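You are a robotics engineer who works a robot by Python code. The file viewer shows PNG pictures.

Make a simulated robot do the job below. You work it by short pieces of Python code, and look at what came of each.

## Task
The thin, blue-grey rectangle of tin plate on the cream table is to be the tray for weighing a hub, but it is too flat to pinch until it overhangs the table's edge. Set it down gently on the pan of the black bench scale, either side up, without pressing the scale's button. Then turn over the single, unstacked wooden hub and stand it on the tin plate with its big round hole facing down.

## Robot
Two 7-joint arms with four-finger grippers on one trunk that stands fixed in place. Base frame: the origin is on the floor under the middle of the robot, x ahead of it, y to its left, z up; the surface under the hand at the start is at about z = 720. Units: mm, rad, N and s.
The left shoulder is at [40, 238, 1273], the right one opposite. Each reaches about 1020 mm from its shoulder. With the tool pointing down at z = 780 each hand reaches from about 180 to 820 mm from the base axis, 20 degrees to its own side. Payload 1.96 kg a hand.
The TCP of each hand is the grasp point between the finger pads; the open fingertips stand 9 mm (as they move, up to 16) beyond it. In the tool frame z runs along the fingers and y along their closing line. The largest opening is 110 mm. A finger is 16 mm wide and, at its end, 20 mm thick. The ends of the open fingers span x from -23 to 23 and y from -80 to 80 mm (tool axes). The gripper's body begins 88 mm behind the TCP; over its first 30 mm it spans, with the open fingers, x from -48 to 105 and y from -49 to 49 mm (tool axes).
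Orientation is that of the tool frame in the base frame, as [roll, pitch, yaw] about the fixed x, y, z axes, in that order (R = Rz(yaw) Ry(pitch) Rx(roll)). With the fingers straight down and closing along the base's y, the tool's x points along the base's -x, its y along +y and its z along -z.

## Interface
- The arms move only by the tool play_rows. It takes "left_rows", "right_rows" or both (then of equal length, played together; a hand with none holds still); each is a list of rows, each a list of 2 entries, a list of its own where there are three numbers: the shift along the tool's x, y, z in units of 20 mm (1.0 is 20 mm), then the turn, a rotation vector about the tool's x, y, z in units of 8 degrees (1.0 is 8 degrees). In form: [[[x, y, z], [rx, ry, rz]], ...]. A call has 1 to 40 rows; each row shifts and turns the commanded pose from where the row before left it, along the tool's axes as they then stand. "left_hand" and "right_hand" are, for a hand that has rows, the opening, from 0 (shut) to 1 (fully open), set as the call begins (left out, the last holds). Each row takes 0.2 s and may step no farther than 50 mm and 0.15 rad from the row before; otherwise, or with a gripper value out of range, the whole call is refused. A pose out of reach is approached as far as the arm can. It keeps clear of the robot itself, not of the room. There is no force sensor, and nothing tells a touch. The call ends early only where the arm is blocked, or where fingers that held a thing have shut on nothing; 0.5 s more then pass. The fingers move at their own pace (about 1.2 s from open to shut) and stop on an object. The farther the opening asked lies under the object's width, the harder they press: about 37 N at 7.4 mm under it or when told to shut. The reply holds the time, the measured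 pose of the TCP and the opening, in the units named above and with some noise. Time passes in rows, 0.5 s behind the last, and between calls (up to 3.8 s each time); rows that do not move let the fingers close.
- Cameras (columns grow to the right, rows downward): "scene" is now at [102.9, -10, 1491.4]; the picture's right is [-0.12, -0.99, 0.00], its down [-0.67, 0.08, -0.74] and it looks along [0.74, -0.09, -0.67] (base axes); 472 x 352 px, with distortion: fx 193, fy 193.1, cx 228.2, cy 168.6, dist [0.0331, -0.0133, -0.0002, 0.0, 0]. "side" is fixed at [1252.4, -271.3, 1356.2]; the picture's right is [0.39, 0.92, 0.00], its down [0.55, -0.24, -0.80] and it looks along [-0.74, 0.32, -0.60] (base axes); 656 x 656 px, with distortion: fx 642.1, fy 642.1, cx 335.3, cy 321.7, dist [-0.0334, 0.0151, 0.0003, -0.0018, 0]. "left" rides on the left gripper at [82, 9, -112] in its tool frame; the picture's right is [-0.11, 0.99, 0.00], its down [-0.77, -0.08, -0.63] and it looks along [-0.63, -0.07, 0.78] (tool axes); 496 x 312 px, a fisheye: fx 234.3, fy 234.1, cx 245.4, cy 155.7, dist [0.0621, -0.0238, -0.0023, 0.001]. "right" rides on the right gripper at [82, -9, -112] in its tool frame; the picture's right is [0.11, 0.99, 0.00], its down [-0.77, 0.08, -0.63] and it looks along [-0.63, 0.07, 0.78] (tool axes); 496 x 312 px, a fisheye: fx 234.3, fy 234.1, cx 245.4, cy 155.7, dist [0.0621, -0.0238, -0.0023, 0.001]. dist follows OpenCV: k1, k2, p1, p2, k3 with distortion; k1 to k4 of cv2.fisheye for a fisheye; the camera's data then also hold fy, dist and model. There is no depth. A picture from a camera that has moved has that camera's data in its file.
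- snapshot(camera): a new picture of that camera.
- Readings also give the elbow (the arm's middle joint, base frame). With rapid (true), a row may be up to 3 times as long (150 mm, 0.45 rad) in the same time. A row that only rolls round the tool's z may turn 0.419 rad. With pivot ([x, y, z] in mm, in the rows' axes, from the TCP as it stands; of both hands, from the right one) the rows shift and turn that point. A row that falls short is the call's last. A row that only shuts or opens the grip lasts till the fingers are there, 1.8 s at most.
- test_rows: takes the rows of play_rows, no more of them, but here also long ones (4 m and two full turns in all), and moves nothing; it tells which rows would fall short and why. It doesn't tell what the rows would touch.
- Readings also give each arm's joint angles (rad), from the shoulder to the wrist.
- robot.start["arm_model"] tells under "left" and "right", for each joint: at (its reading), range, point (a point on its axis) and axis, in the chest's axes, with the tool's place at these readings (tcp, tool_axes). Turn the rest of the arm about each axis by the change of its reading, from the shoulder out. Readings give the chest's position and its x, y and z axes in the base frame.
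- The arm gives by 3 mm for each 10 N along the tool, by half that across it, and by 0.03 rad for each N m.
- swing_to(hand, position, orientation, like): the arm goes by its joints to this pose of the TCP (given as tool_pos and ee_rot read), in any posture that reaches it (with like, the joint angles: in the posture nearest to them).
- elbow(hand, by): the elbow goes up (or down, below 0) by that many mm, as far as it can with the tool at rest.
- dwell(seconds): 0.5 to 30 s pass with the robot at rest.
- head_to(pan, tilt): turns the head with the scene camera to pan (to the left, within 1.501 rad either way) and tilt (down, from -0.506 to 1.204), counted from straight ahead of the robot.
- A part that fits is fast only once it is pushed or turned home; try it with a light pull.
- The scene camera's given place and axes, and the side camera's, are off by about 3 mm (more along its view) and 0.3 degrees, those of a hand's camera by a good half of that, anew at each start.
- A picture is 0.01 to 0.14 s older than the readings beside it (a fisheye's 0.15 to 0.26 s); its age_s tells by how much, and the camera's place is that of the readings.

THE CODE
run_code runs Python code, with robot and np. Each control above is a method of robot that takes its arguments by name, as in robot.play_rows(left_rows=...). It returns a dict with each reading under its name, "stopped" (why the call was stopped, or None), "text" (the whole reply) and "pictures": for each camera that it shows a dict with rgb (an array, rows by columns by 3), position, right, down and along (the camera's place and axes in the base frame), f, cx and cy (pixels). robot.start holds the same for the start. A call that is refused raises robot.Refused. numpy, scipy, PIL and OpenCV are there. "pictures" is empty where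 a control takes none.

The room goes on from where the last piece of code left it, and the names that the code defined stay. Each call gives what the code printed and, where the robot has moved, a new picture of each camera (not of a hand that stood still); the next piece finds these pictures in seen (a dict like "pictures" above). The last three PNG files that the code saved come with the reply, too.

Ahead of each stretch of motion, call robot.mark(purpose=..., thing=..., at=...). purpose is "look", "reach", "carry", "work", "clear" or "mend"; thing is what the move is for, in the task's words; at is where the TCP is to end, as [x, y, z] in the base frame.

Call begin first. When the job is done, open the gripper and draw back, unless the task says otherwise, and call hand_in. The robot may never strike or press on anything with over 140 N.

Request:
begin()

```text
The code runs in /workdir/runs/start0.
clock: 0.0
left_tool_pos: [667.9, 339.8, 980.8]
left_ee_rot: [3.141, -0.001, 3.142]
left_width: 110.1
left_joint angles: [1.173, 0.719, -1.052, 1.435, 2.018, -2.204, 1.386]
left_elbow: [370.8, 507.1, 1153.1]
right_tool_pos: [554.7, -189.1, 934.5]
right_ee_rot: [3.141, -0.001, -3.141]
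right_width: 110.0
right_joint angles: [1.576, 0.658, -1.881, 1.862, 1.927, -1.515, 1.658]
right_elbow: [408.6, -483.9, 1264.5]
chest position: [-0.2, -1.1, 1273.2]
chest axes: [[1.0, 0.0, 0.0], [0.0, 1.0, 0.0], [0.0, 0.0, 1.0]]
head pan, tilt: [-0.12, 0.737]
at 0 s; pictures: scene, right, left, side
```

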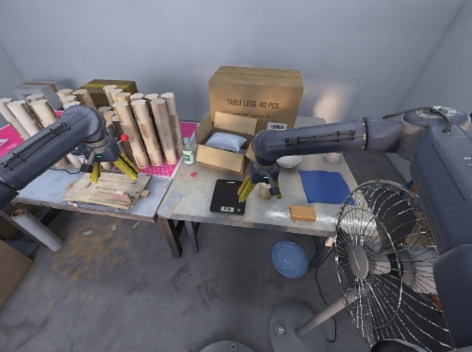

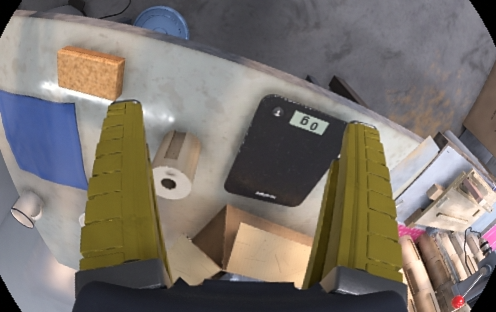

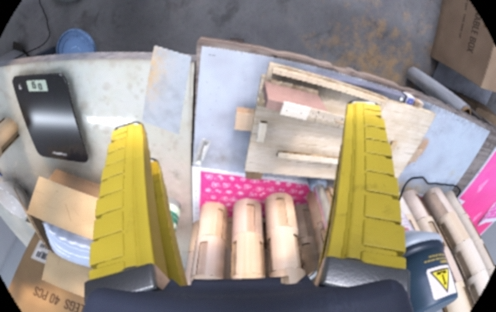

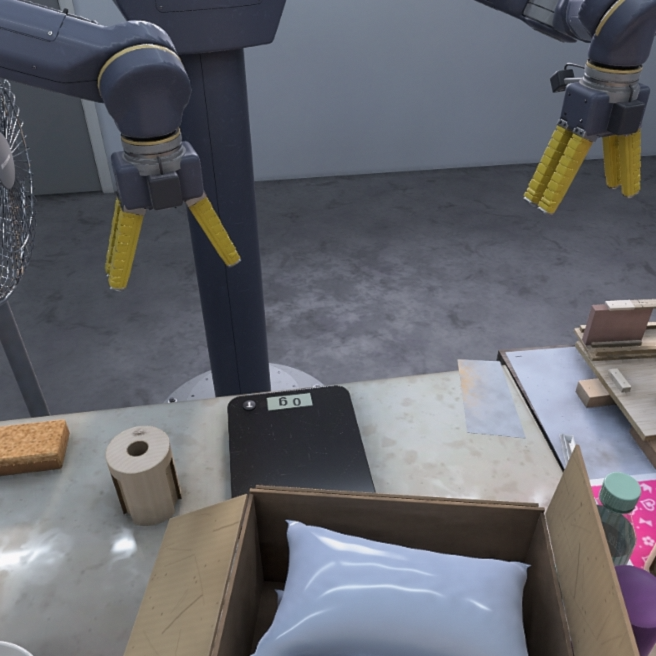

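```python
import cv2, json
from PIL import Image
S=robot.start
print({k:v for k,v in S.items() if k not in('pictures','text')})
for k,p in S['pictures'].items():
    print(k,{a:b for a,b in p.items() if a!='rgb'})
def crop(p,box,sc,name):
    im=p['rgb'] if isinstance(p,dict) else p
    x0,y0,x1,y1=box
    c=cv2.resize(np.ascontiguousarray(im[y0:y1,x0:x1]).astype(np.uint8),None,fx=sc,fy=sc,interpolation=cv2.INTER_CUBIC)
    Image.fromarray(c).save(name)
P=S['pictures']
crop(P['scene'],(130,110,380,260),5,'a.png')
crop(P['side'],(400,320,600,500),5,'b.png')
crop(P['side'],(70,370,400,550),4,'c.png')
```

```text
{'stopped': None, 'clock': 0.0, 'left_tool_pos': [667.9, 339.8, 980.8], 'left_ee_rot': [3.141, -0.001, 3.142], 'left_width': 110.1, 'left_joint angles': [1.173, 0.719, -1.052, 1.435, 2.018, -2.204, 1.386], 'left_elbow': [370.8, 507.1, 1153.1], 'right_tool_pos': [554.7, -189.1, 934.5], 'right_ee_rot': [3.141, -0.001, -3.141], 'right_width': 110.0, 'right_joint angles': [1.576, 0.658, -1.881, 1.862, 1.927, -1.515, 1.658], 'right_elbow': [408.6, -483.9, 1264.5], 'chest position': [-0.2, -1.1, 1273.2], 'chest axes': [[1.0, 0.0, 0.0], [0.0, 1.0, 0.0], [0.0, 0.0, 1.0]], 'head pan, tilt': [-0.12, 0.737], 'arm_model': {'left': {'at': [1.17356, 0.71838, -1.05313, 1.43536, 2.01708, -2.204, 1.38614], 'range': [[-1.15192, 2.96706], [-0.40143, 2.56563], [-2.56563, 2.56563], [0.03491, 2.51327], [-2.86234, 2.86234], [-2.86234, 2.86234], [-3.00197, 3.00197]], 'point': [[40.0, 161.1, 0.0], [40.0, 238.3, 0.0], [132.2, 325.7, -38.7], [371.0, 507.9, -121.1], [479.1, 470.9, -110.5], [667.4, 340.3, -65.2], [667.4, 340.3, -120.2]], 'axis': [[0.0, -1.0, 0.0], [0.3869, 0.0, 0.9221], [-0.6942, -0.6582, 0.2913], [-0.0358, -0.3726, -0.9273], [-0.806, 0.5593, -0.1936], [-0.8512, -0.1594, 0.5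], [-0.0002, 0.0, 1.0]], 'slides': [False, False, False, False, False, False, False], 'tcp': [667.4, 340.3, -293.1], 'tool_axes': [[-1.0, -0.0005, -0.0002], [-0.0005, 1.0, 0.0], [0.0002, 0.0, -1.0]]}, 'right': {'at': [1.57603, 0.65816, -1.88146, 1.86174, 1.92667, -1.51547, 1.65754], 'range': [[-1.15192, 2.96706], [-0.40143, 2.56563], [-2.56563, 2.56563], [0.03491, 2.51327], [-2.86234, 2.86234], [-2.86234, 2.86234], [-3.00197, 3.00197]], 'point': [[40.0, -161.1, 0.0], [40.0, -238.3, 0.0], [145.0, -319.5, 0.6], [409.4, -484.1, -8.2], [476.6, -397.7, -42.9], [554.2, -188.2, -110.9], [554.2, -188.1, -165.9]], 'axis': [[0.0, -1.0, 0.0], [0.0053, 0.0, -1.0], [0.7911, -0.6116, 0.0042], [0.182, 0.2419, 0.9531], [0.3325, 0.897, -0.2912], [0.8625, 0.0754, -0.5004], [-0.0003, 0.0007, -1.0]], 'slides': [False, False, False, False, False, False, False], 'tcp': [554.2, -188.0, -338.8], 'tool_axes': [[-1.0, -0.0002, 0.0003], [-0.0002, 1.0, 0.0007], [-0.0003, 0.0007, -1.0]]}}}
scene {'position': array([ 102.9,  -10. , 1491.4]), 'right': array([-0.1197, -0.9928,  0.    ]), 'down': array([-0.6665,  0.0804, -0.7411]), 'along': array([ 0.7358, -0.0887, -0.6714]), 'f': 193.0, 'cx': 228.2, 'cy': 168.6, 'fy': 193.1, 'dist': array([ 0.0331, -0.0133, -0.0002,  0.    ,  0.    ]), 'model': 'radial', 'age_s': 0.038}
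right {'position': array([ 473.4, -196.9, 1047.2]), 'right': array([-1.056e-01,  9.944e-01, -9.000e-04]), 'down': array([0.7727, 0.0825, 0.6293]), 'along': array([ 0.6259,  0.0657, -0.7772]), 'f': 234.3, 'cx': 245.4, 'cy': 155.7, 'fy': 234.1, 'dist': array([ 0.0621, -0.0238, -0.0023,  0.001 ]), 'model': 'fisheye', 'age_s': 0.229}
left {'position': array([ 585.8,  349.2, 1093.3]), 'right': array([0.1074, 0.9942, 0.001 ]), 'down': array([ 0.773 , -0.0841,  0.6288]), 'along': array([ 0.6253, -0.0668, -0.7775]), 'f': 234.3, 'cx': 245.4, 'cy': 155.7, 'fy': 234.1, 'dist': array([ 0.0621, -0.0238, -0.0023,  0.001 ]), 'model': 'fisheye', 'age_s': 0.228}
side {'position': array([1252.4, -271.3, 1356.2]), 'right': array([0.394 , 0.9191, 0.    ]), 'down': array([ 0.5512, -0.2363, -0.8002]), 'along': array([-0.7355,  0.3153, -0.5997]), 'f': 642.1, 'cx': 335.3, 'cy': 321.7, 'fy': 642.1, 'dist': array([-0.0334,  0.0151,  0.0003, -0.0018,  0.    ]), 'model': 'radial', 'age_s': 0.094}
at 0 s; pictures: a.png, b.png, c.png
```

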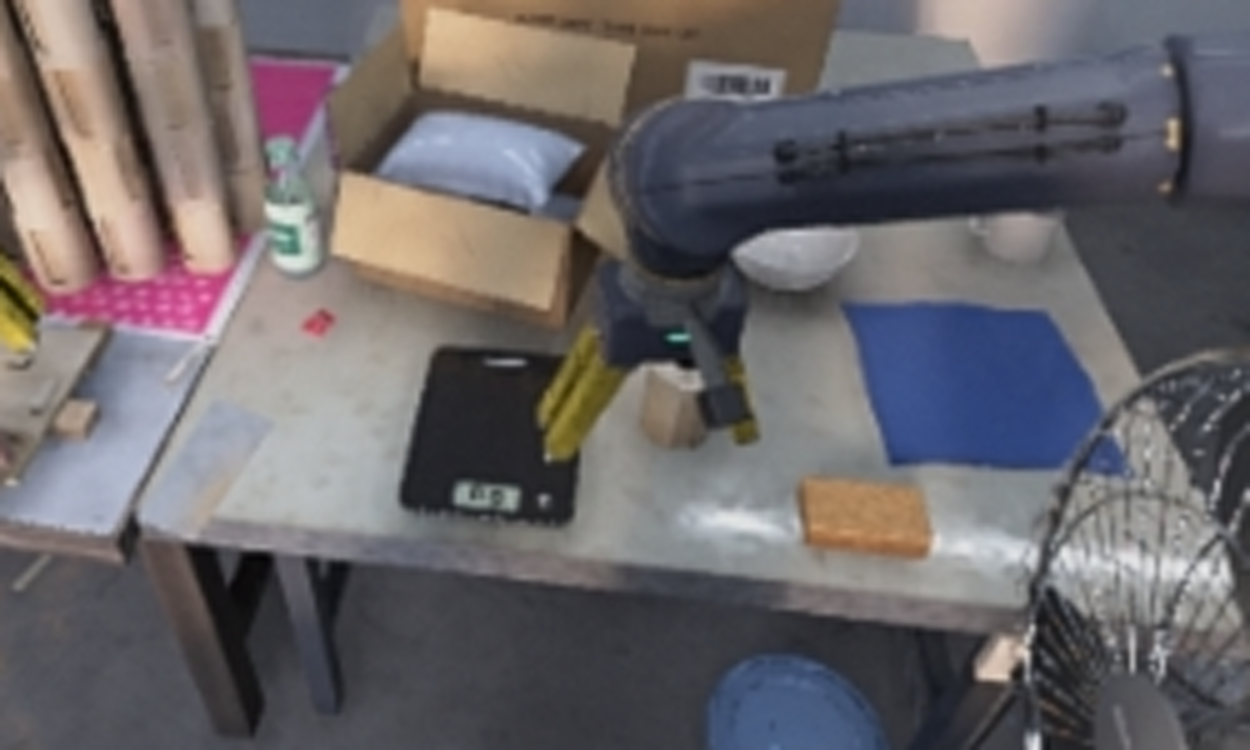

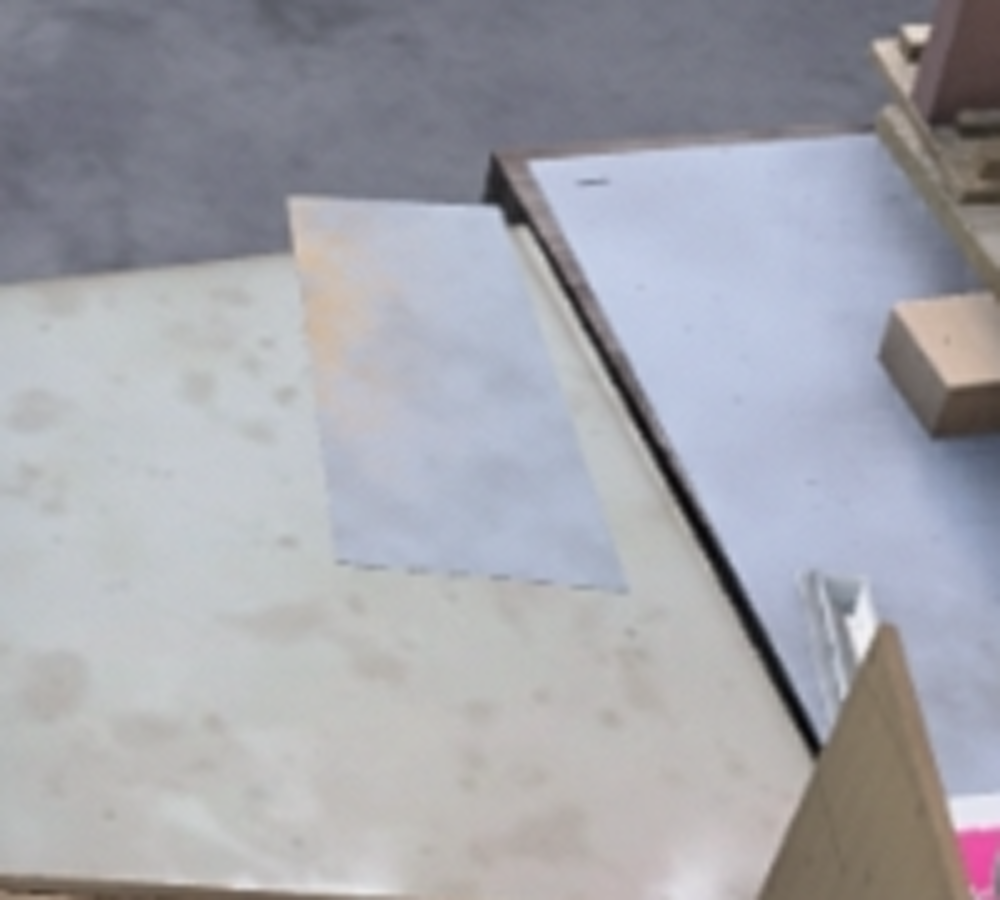

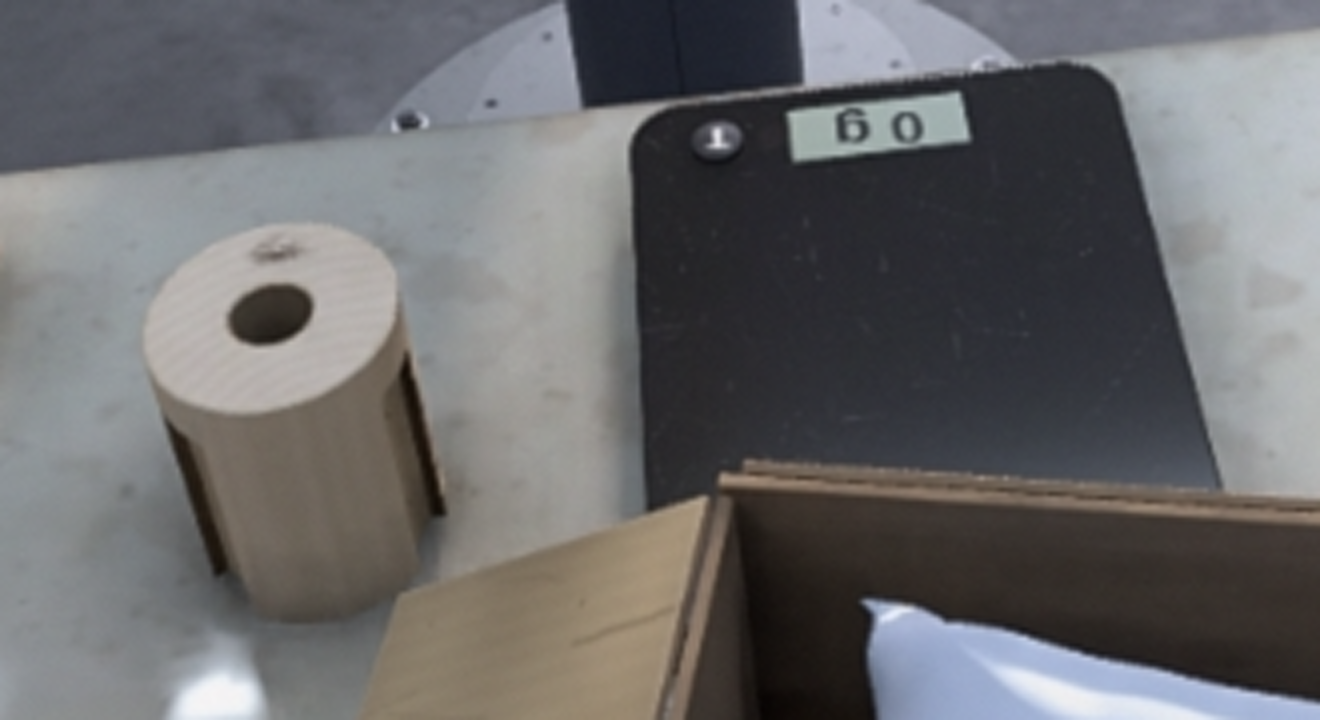

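```python
from scipy.spatial.transform import Rotation as Rot
def camR(p):
    M=np.array([p['right'],p['down'],p['along']]).T
    u,s,vt=np.linalg.svd(M); return u@vt
def KK(p): return np.array([[p['f'],0,p['cx']],[0,p['fy'],p['cy']],[0,0,1.]])
def ray(p,uv):
    a=np.array(uv,float).reshape(1,1,2)
    if p['model']=='fisheye': n=cv2.fisheye.undistortPoints(a,KK(p),np.array(p['dist'],float))
    else: n=cv2.undistortPoints(a,KK(p),np.array(p['dist'],float))
    d=camR(p)@np.array([n[0,0,0],n[0,0,1],1]); return d/np.linalg.norm(d)
def onz(p,uv,z):
    d=ray(p,uv); o=np.array(p['position']); return o+d*(z-o[2])/d[2]
def proj(p,X):
    X=np.array(X,float).reshape(-1,3); c=(X-p['position'])@camR(p)
    if p['model']=='fisheye':
        r=np.hypot(c[:,0],c[:,1]); th=np.arctan2(r,c[:,2]); k=p['dist']
        td=th*(1+k[0]*th**2+k[1]*th**4+k[2]*th**6+k[3]*th**8)
        return np.stack([p['f']*td*c[:,0]/r+p['cx'],p['fy']*td*c[:,1]/r+p['cy']],1)
    return cv2.projectPoints(c,np.zeros(3),np.zeros(3),KK(p),np.array(p['dist'],float))[0].reshape(-1,2)
def tri(obs):
    A=np.zeros((3,3));b=np.zeros(3)
    for p,uv in obs:
        d=ray(p,uv);M=np.eye(3)-np.outer(d,d);A+=M;b+=M@p['position']
    X=np.linalg.solve(A,b)
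    return X.round(1),[ (proj(p,X)[0]-uv).round(1) for p,uv in obs]
def ortho(p,xr,yr,z,res=2,name=None,grid=50):
    xs=np.arange(xr[1],xr[0],-1/res);ys=np.arange(yr[1],yr[0],-1/res)
    Y,X=np.meshgrid(ys,xs)
    uv=proj(p,np.stack([X.ravel(),Y.ravel(),np.full(X.size,z)],1)).astype(np.float32)
    im=cv2.remap(np.ascontiguousarray(p['rgb']).astype(np.uint8),uv[:,0].reshape(X.shape),uv[:,1].reshape(X.shape),cv2.INTER_CUBIC)
    if grid:
        for x in range(int(np.ceil(xr[0]/grid)*grid),int(xr[1]),grid):
            r=int((xr[1]-x)*res); cv2.line(im,(0,r),(im.shape[1],r),(255,0,0),1); cv2.putText(im,str(x),(2,r-2),0,0.4,(255,255,0))
        for y in range(int(np.ceil(yr[0]/grid)*grid),int(yr[1]),grid):
            c=int((yr[1]-y)*res); cv2.line(im,(c,0),(c,im.shape[0]),(255,0,0),1); cv2.putText(im,str(y),(c+2,12),0,0.4,(255,255,0))
    if name: Image.fromarray(im).save(name)
    return im
def cp(box,sc,uv): return (box[0]+(uv[0]+.5)/sc-.5, box[1]+(uv[1]+.5)/sc-.5)
crop(P['left'],(0,20,260,190),5,'a.png')
crop(P['right'],(130,70,380,240),5,'b.png')
crop(P['scene'],(0,0,472,352),3,'c.png')
```

```text
at 0 s; pictures: a.png, b.png, c.png
```

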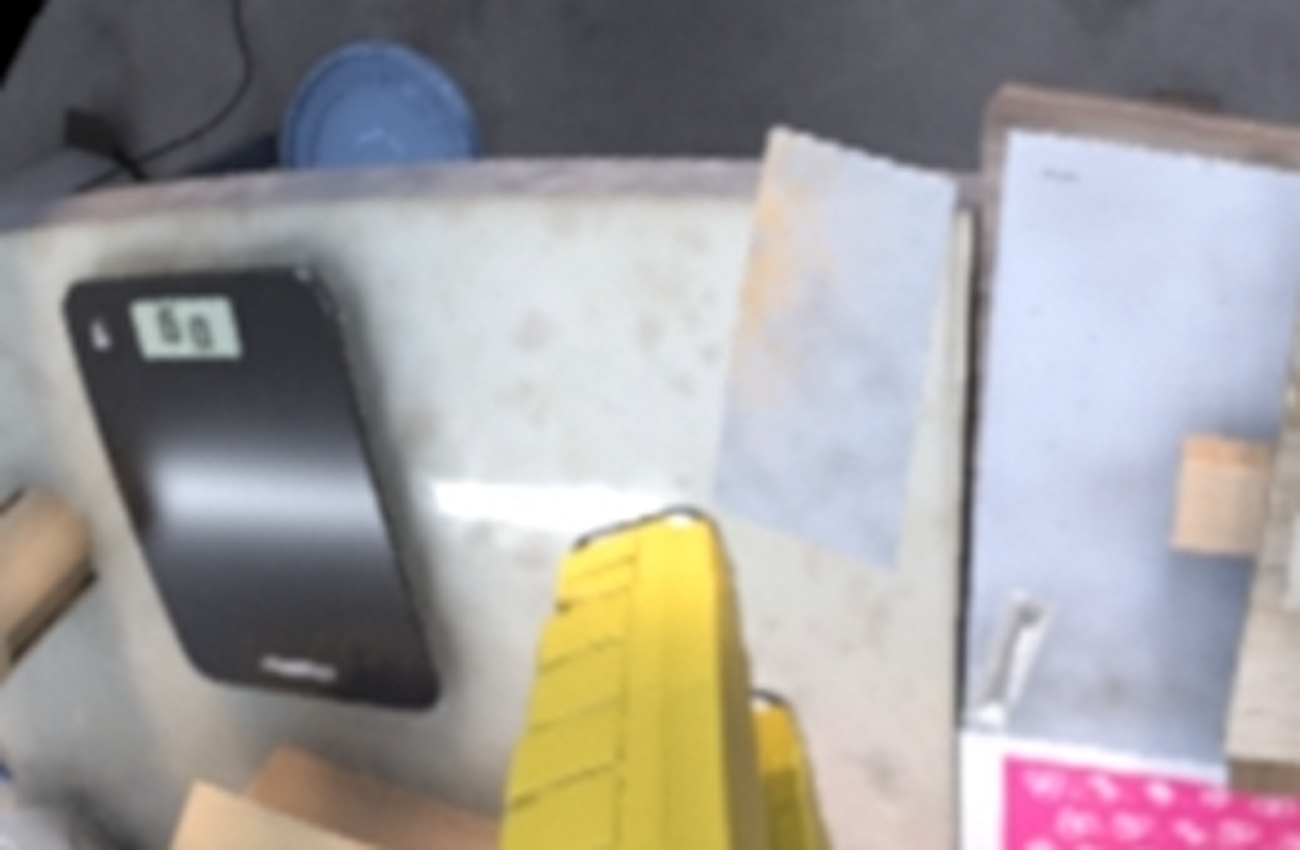

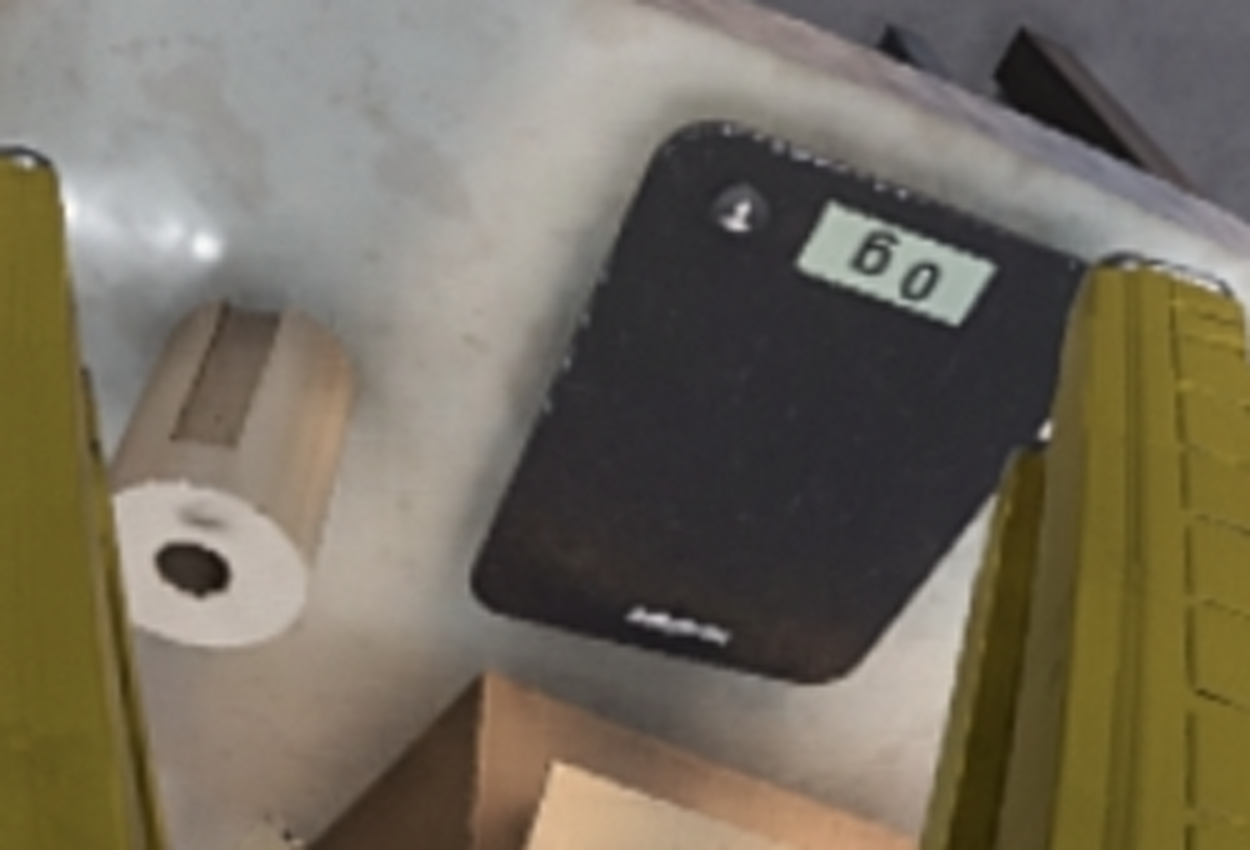

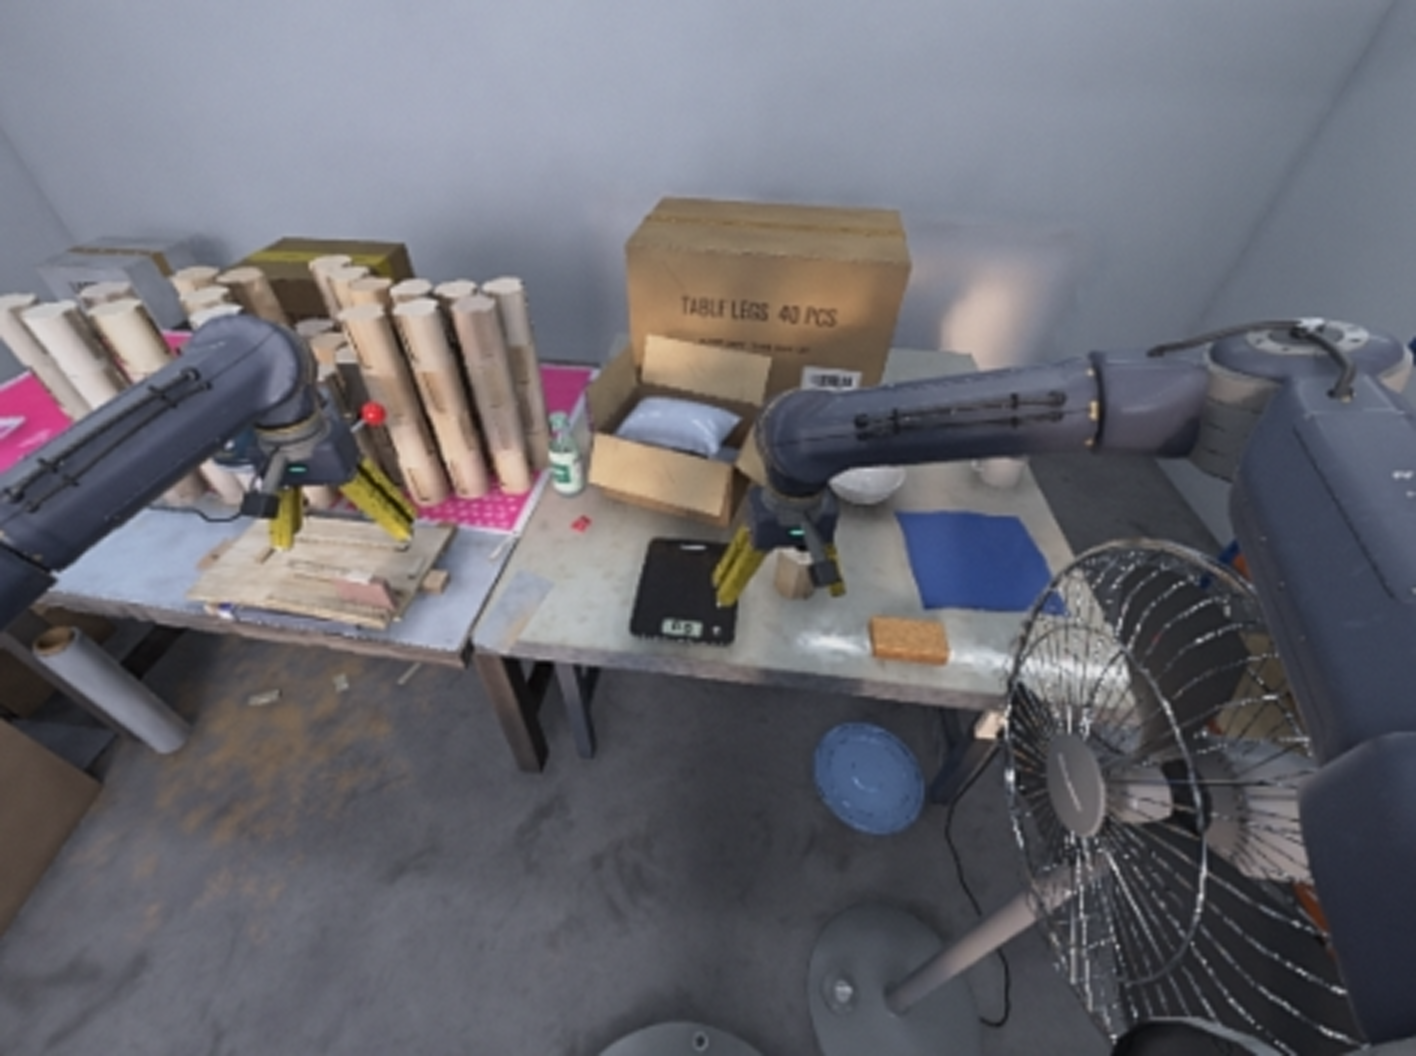

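```python
sd,lf,rt,sc=P['side'],P['left'],P['right'],P['scene']
Bs=lambda uv:cp((400,320),5,uv); Bl=lambda uv:cp((0,20),5,uv); Br=lambda uv:cp((130,70),5,uv); Bc=lambda uv:cp((130,110),5,uv); Bs2=lambda uv:cp((70,370),4,uv)
print('plate NR',tri([(sd,Bs((288,196))),(lf,Bl((775,123)))]))
print('plate NL',tri([(sd,Bs((500,207))),(lf,Bl((957,182)))]))
print('plate FL',tri([(sd,Bs((628,591))),(lf,Bl((897,573))),(sc,Bc((215,402)))]))
print('plate FR',tri([(sd,Bs((337,563))),(lf,Bl((710,505))),(sc,Bc((274,422)))]))
print('button',tri([(sd,Bs2((717,140))),(lf,Bl((100,335))),(rt,Br((738,210))),(sc,Bc((544,501)))]))
print('disp',tri([(sd,Bs2((787,112))),(lf,Bl((132,300))),(rt,Br((830,200)))]))
print('disp',tri([(sd,Bs2((962,92))),(lf,Bl((228,298))),(rt,Br((997,265)))]))
print('disp',tri([(sd,Bs2((971,141))),(lf,Bl((242,357))),(rt,Br((958,326)))]))
print('disp',tri([(sd,Bs2((793,162))),(lf,Bl((144,358))),(rt,Br((797,267)))]))
print('hub top',tri([(sd,Bs2((270,314))),(rt,Br((193,567)))]))
ortho(sd,(400,900),(-400,350),720,1.6,'a.png');ortho(lf,(400,900),(-400,350),720,1.6,'b.png');ortho(rt,(400,900),(-400,350),720,1.6,'c.png');
```

```text
plate NR (array([639.2, 196.7, 723.7]), [array([1.6, 0.6]), array([-1.4, -0.8])])
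plate NL (array([669.6, 252.4, 725. ]), [array([1.3, 0.3]), array([-1.1, -0.7])])
plate FL (array([813. , 196.1, 723.9]), [array([ 2.8, -0.8]), array([-0.2, -1.2]), array([ 0.6, -0.1])])
plate FR (array([774. , 131. , 725.4]), [array([ 3.6, -1.4]), array([ 0.1, -0.4]), array([1. , 0.2])])
button (array([ 631.7, -128.6,  743.1]), [array([2.7, 1.8]), array([-0.8, -0.5]), array([3.2, 1.1]), array([1.5, 0.1])])
disp (array([ 624.6, -104.3,  739.8]), [array([0.7, 2.3]), array([-1.4,  0. ]), array([ 1.2, -0.3])])
disp (array([639.7, -45.5, 740.3]), [array([0.8, 2.4]), array([-1.5, -0.1]), array([ 1.3, -0.1])])
disp (array([663.9, -51.6, 740.7]), [array([0.9, 2.5]), array([-1.6, -0.3]), array([1.2, 0.1])])
disp (array([ 649. , -110.2,  741.1]), [array([0.8, 1.9]), array([-1.2, -0.4]), array([0.8, 0.2])])
hub top (array([ 720.5, -282.7,  817.9]), [array([-0.3,  0. ]), array([0.2, 0. ])])
at 0 s; pictures: a.png, b.png, c.png
```

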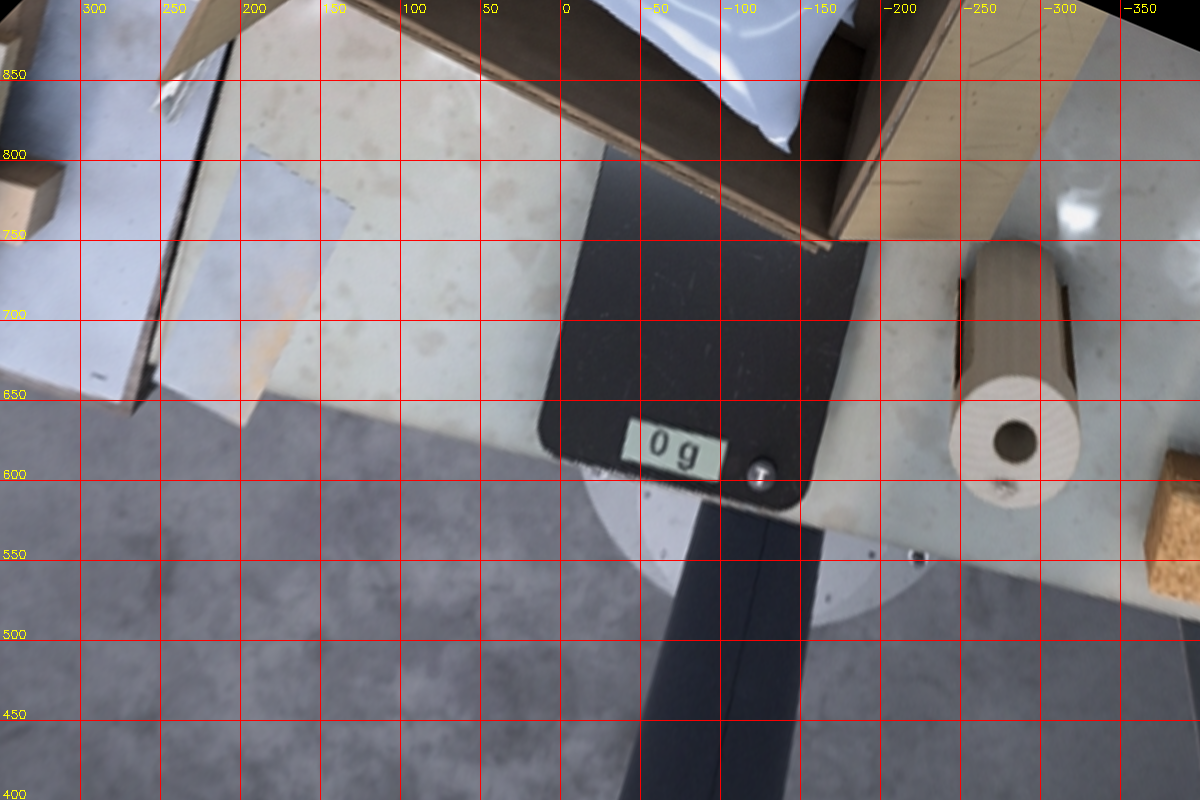

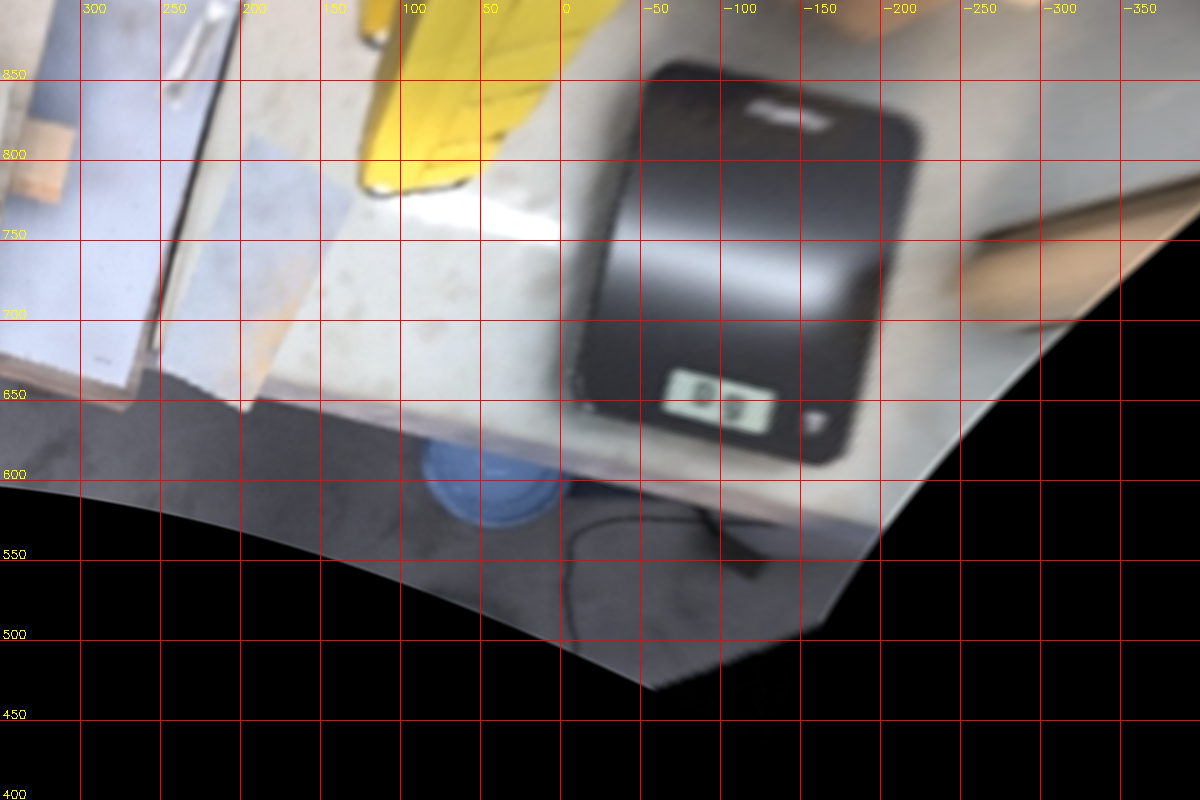

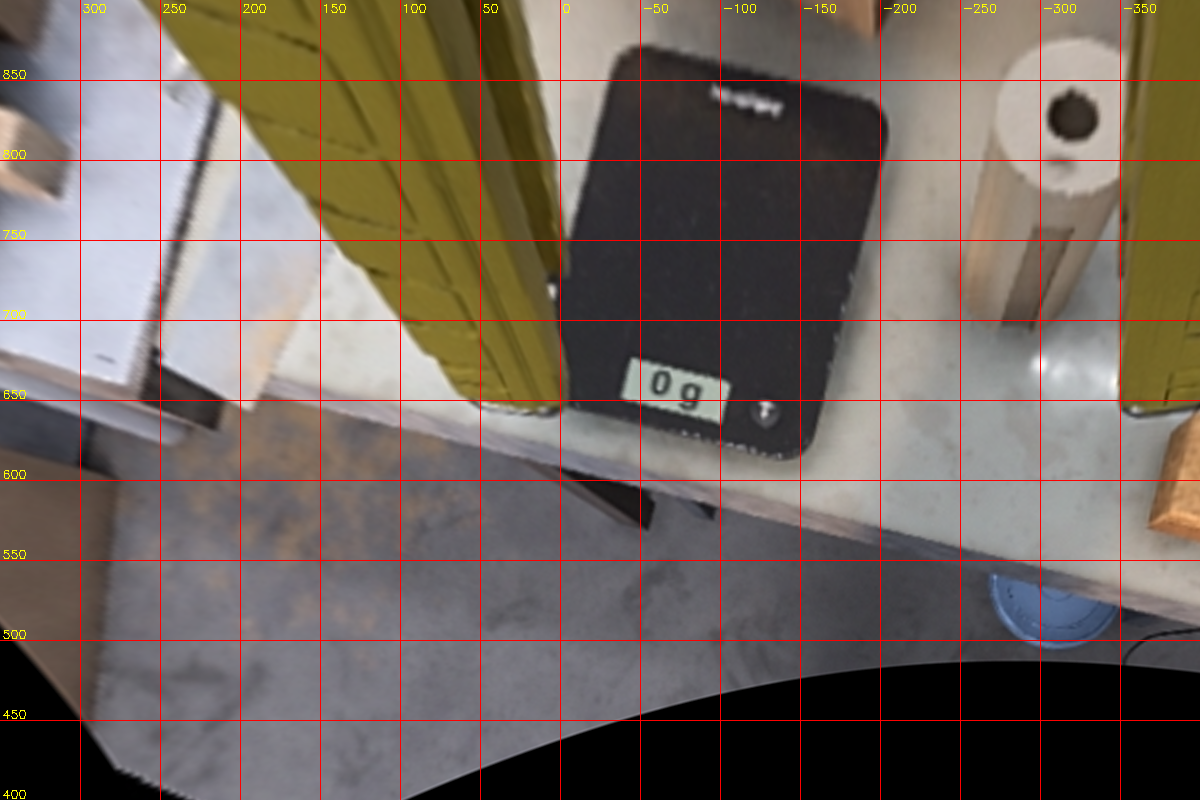

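```python
def snap(cam,n=4):
    ps=[robot.snapshot(camera=cam) for _ in range(n)]
    p=dict(ps[-1]['pictures'][cam]); p['rgb']=np.mean([q['pictures'][cam]['rgb'].astype(float) for q in ps],0).round().astype(np.uint8)
    global last_snap; last_snap=ps[-1]
    return p
P0={c:snap(c,5) for c in ('scene','side','left','right')}
print(last_snap['text'])
for c in P0: print(c,P0[c]['position'],P0[c]['along'])
crop(P0['side'],(80,120,270,310),5,'a.png')
crop(P0['side'],(490,40,656,230),5,'b.png')
crop(P0['right'],(0,0,496,312),3,'c.png')
```

```text
taken
scene [ 102.9  -10.  1491.4] [ 0.7358 -0.0887 -0.6714]
side [1252.4 -271.3 1356.2] [-0.7355  0.3153 -0.5997]
left [ 585.8  349.2 1093.3] [ 0.6253 -0.0668 -0.7775]
right [ 473.4 -196.9 1047.2] [ 0.6259  0.0657 -0.7772]
at 0 s; pictures: a.png, b.png, c.png
```

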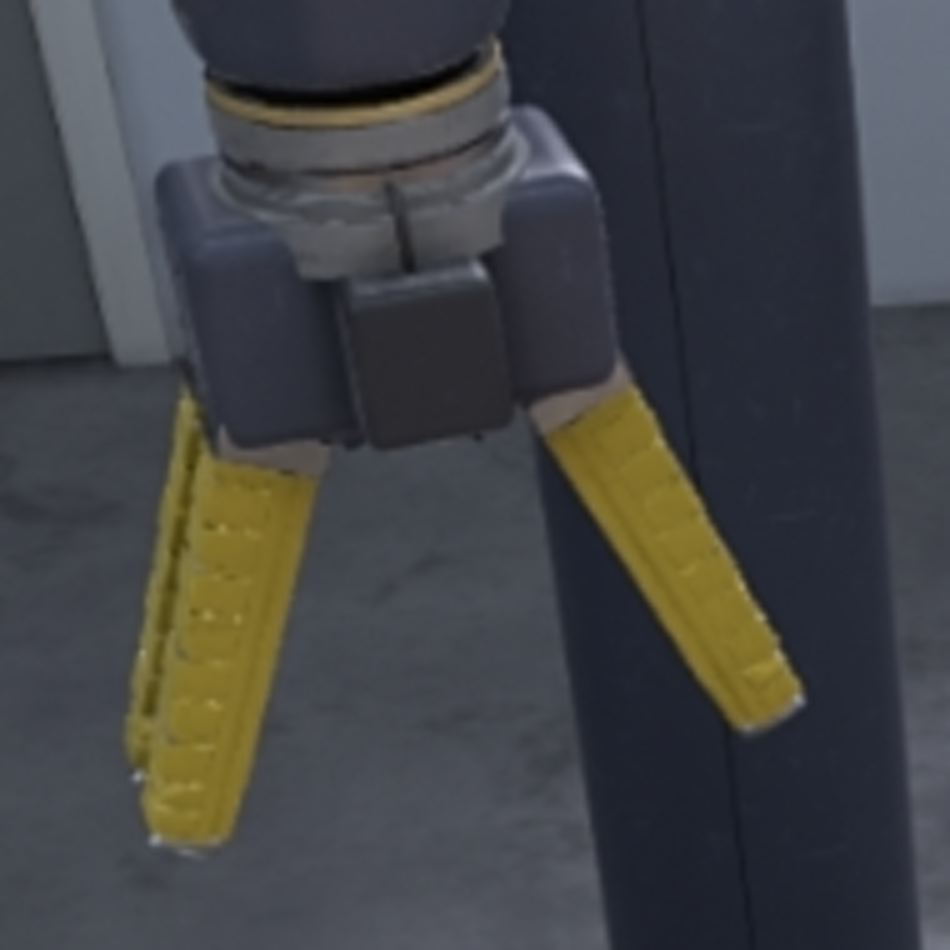

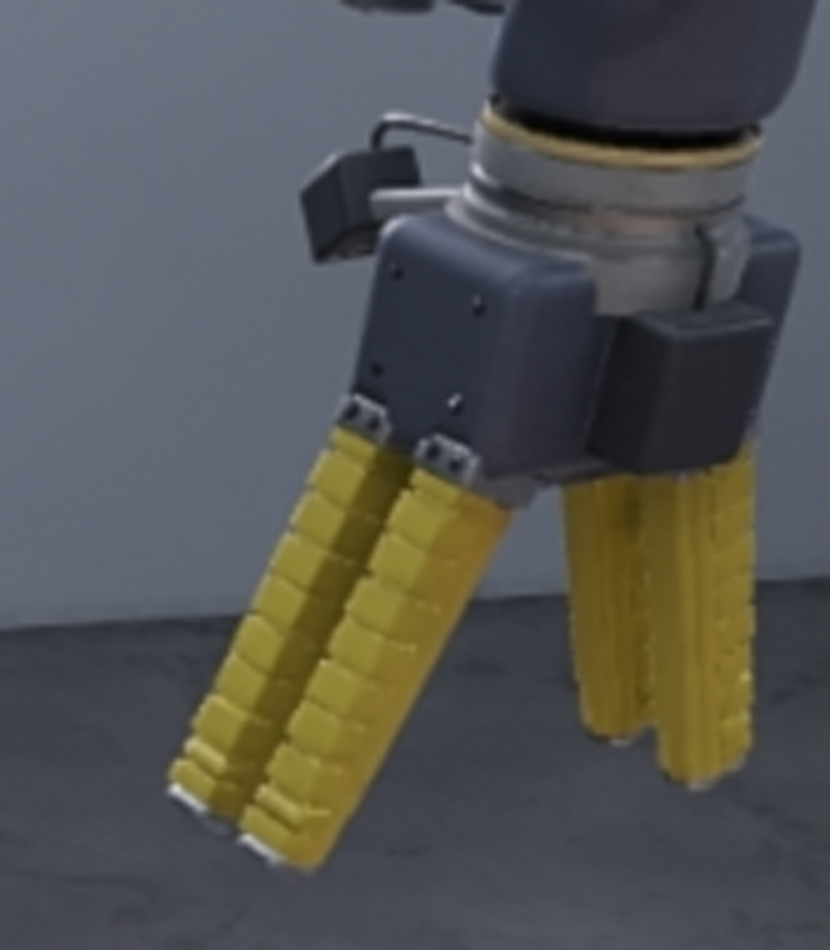

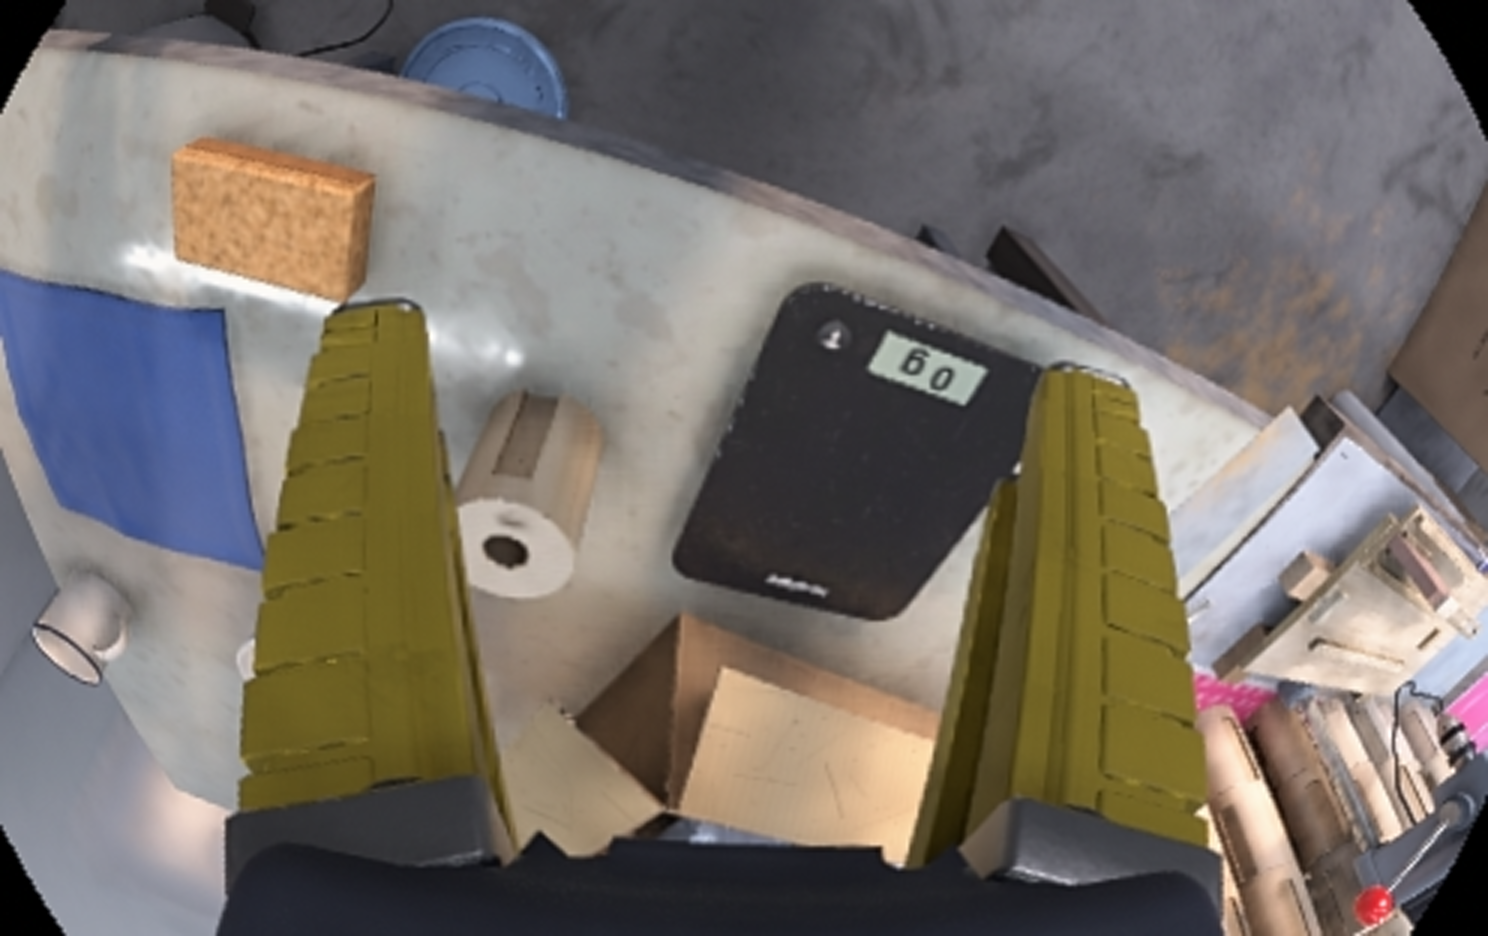

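```python
def Rof(e): return Rot.from_euler('xyz',e).as_matrix()
def planeview(p,O,A,B,ar,br,res=5,name=None,grid=10,lab=True):
    # columns along A, rows along B
    a=np.arange(ar[0],ar[1],1/res);b=np.arange(br[0],br[1],1/res)
    aa,bb=np.meshgrid(a,b)
    X=np.array(O)+aa.ravel()[:,None]*np.array(A)+bb.ravel()[:,None]*np.array(B)
    uv=proj(p,X).astype(np.float32)
    im=cv2.remap(np.ascontiguousarray(p['rgb']).astype(np.uint8),uv[:,0].reshape(aa.shape),uv[:,1].reshape(aa.shape),cv2.INTER_CUBIC)
    if grid:
        ov=im.copy()
        for x in range(int(np.ceil(ar[0]/grid)*grid),int(ar[1]),grid):
            c=int(round((x-ar[0])*res)); cv2.line(ov,(c,0),(c,im.shape[0]),(255,0,0),1)
        for y in range(int(np.ceil(br[0]/grid)*grid),int(br[1]),grid):
            r=int(round((y-br[0])*res)); cv2.line(ov,(0,r),(im.shape[1],r),(255,0,0),1)
        im=cv2.addWeighted(im,0.7,ov,0.3,0)
        for x in range(int(np.ceil(ar[0]/grid)*grid),int(ar[1]),grid):
            cv2.putText(im,str(x),(int((x-ar[0])*res)+2,12),0,0.38,(0,255,255))
        for y in range(int(np.ceil(br[0]/grid)*grid),int(br[1]),grid):
            cv2.putText(im,str(y),(2,int((y-br[0])*res)-2),0,0.38,(0,255,255))
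    if name: Image.fromarray(im).save(name)
    return im
Rr=Rof(S['right_ee_rot']);pr=np.array(S['right_tool_pos']);Rl=Rof(S['left_ee_rot']);pl=np.array(S['left_tool_pos'])
planeview(P0['right'],pr+23*Rr[:,0],Rr[:,1],Rr[:,2],(-100,100),(-110,30),6,'a.png')
planeview(P0['side'],pr-23*Rr[:,0],Rr[:,1],Rr[:,2],(-100,100),(-110,30),6,'b.png')
planeview(P0['left'],pl+23*Rl[:,0],Rl[:,1],Rl[:,2],(-100,100),(-110,30),6,'c.png');
```

```text
at 0 s; pictures: a.png, b.png, c.png
```

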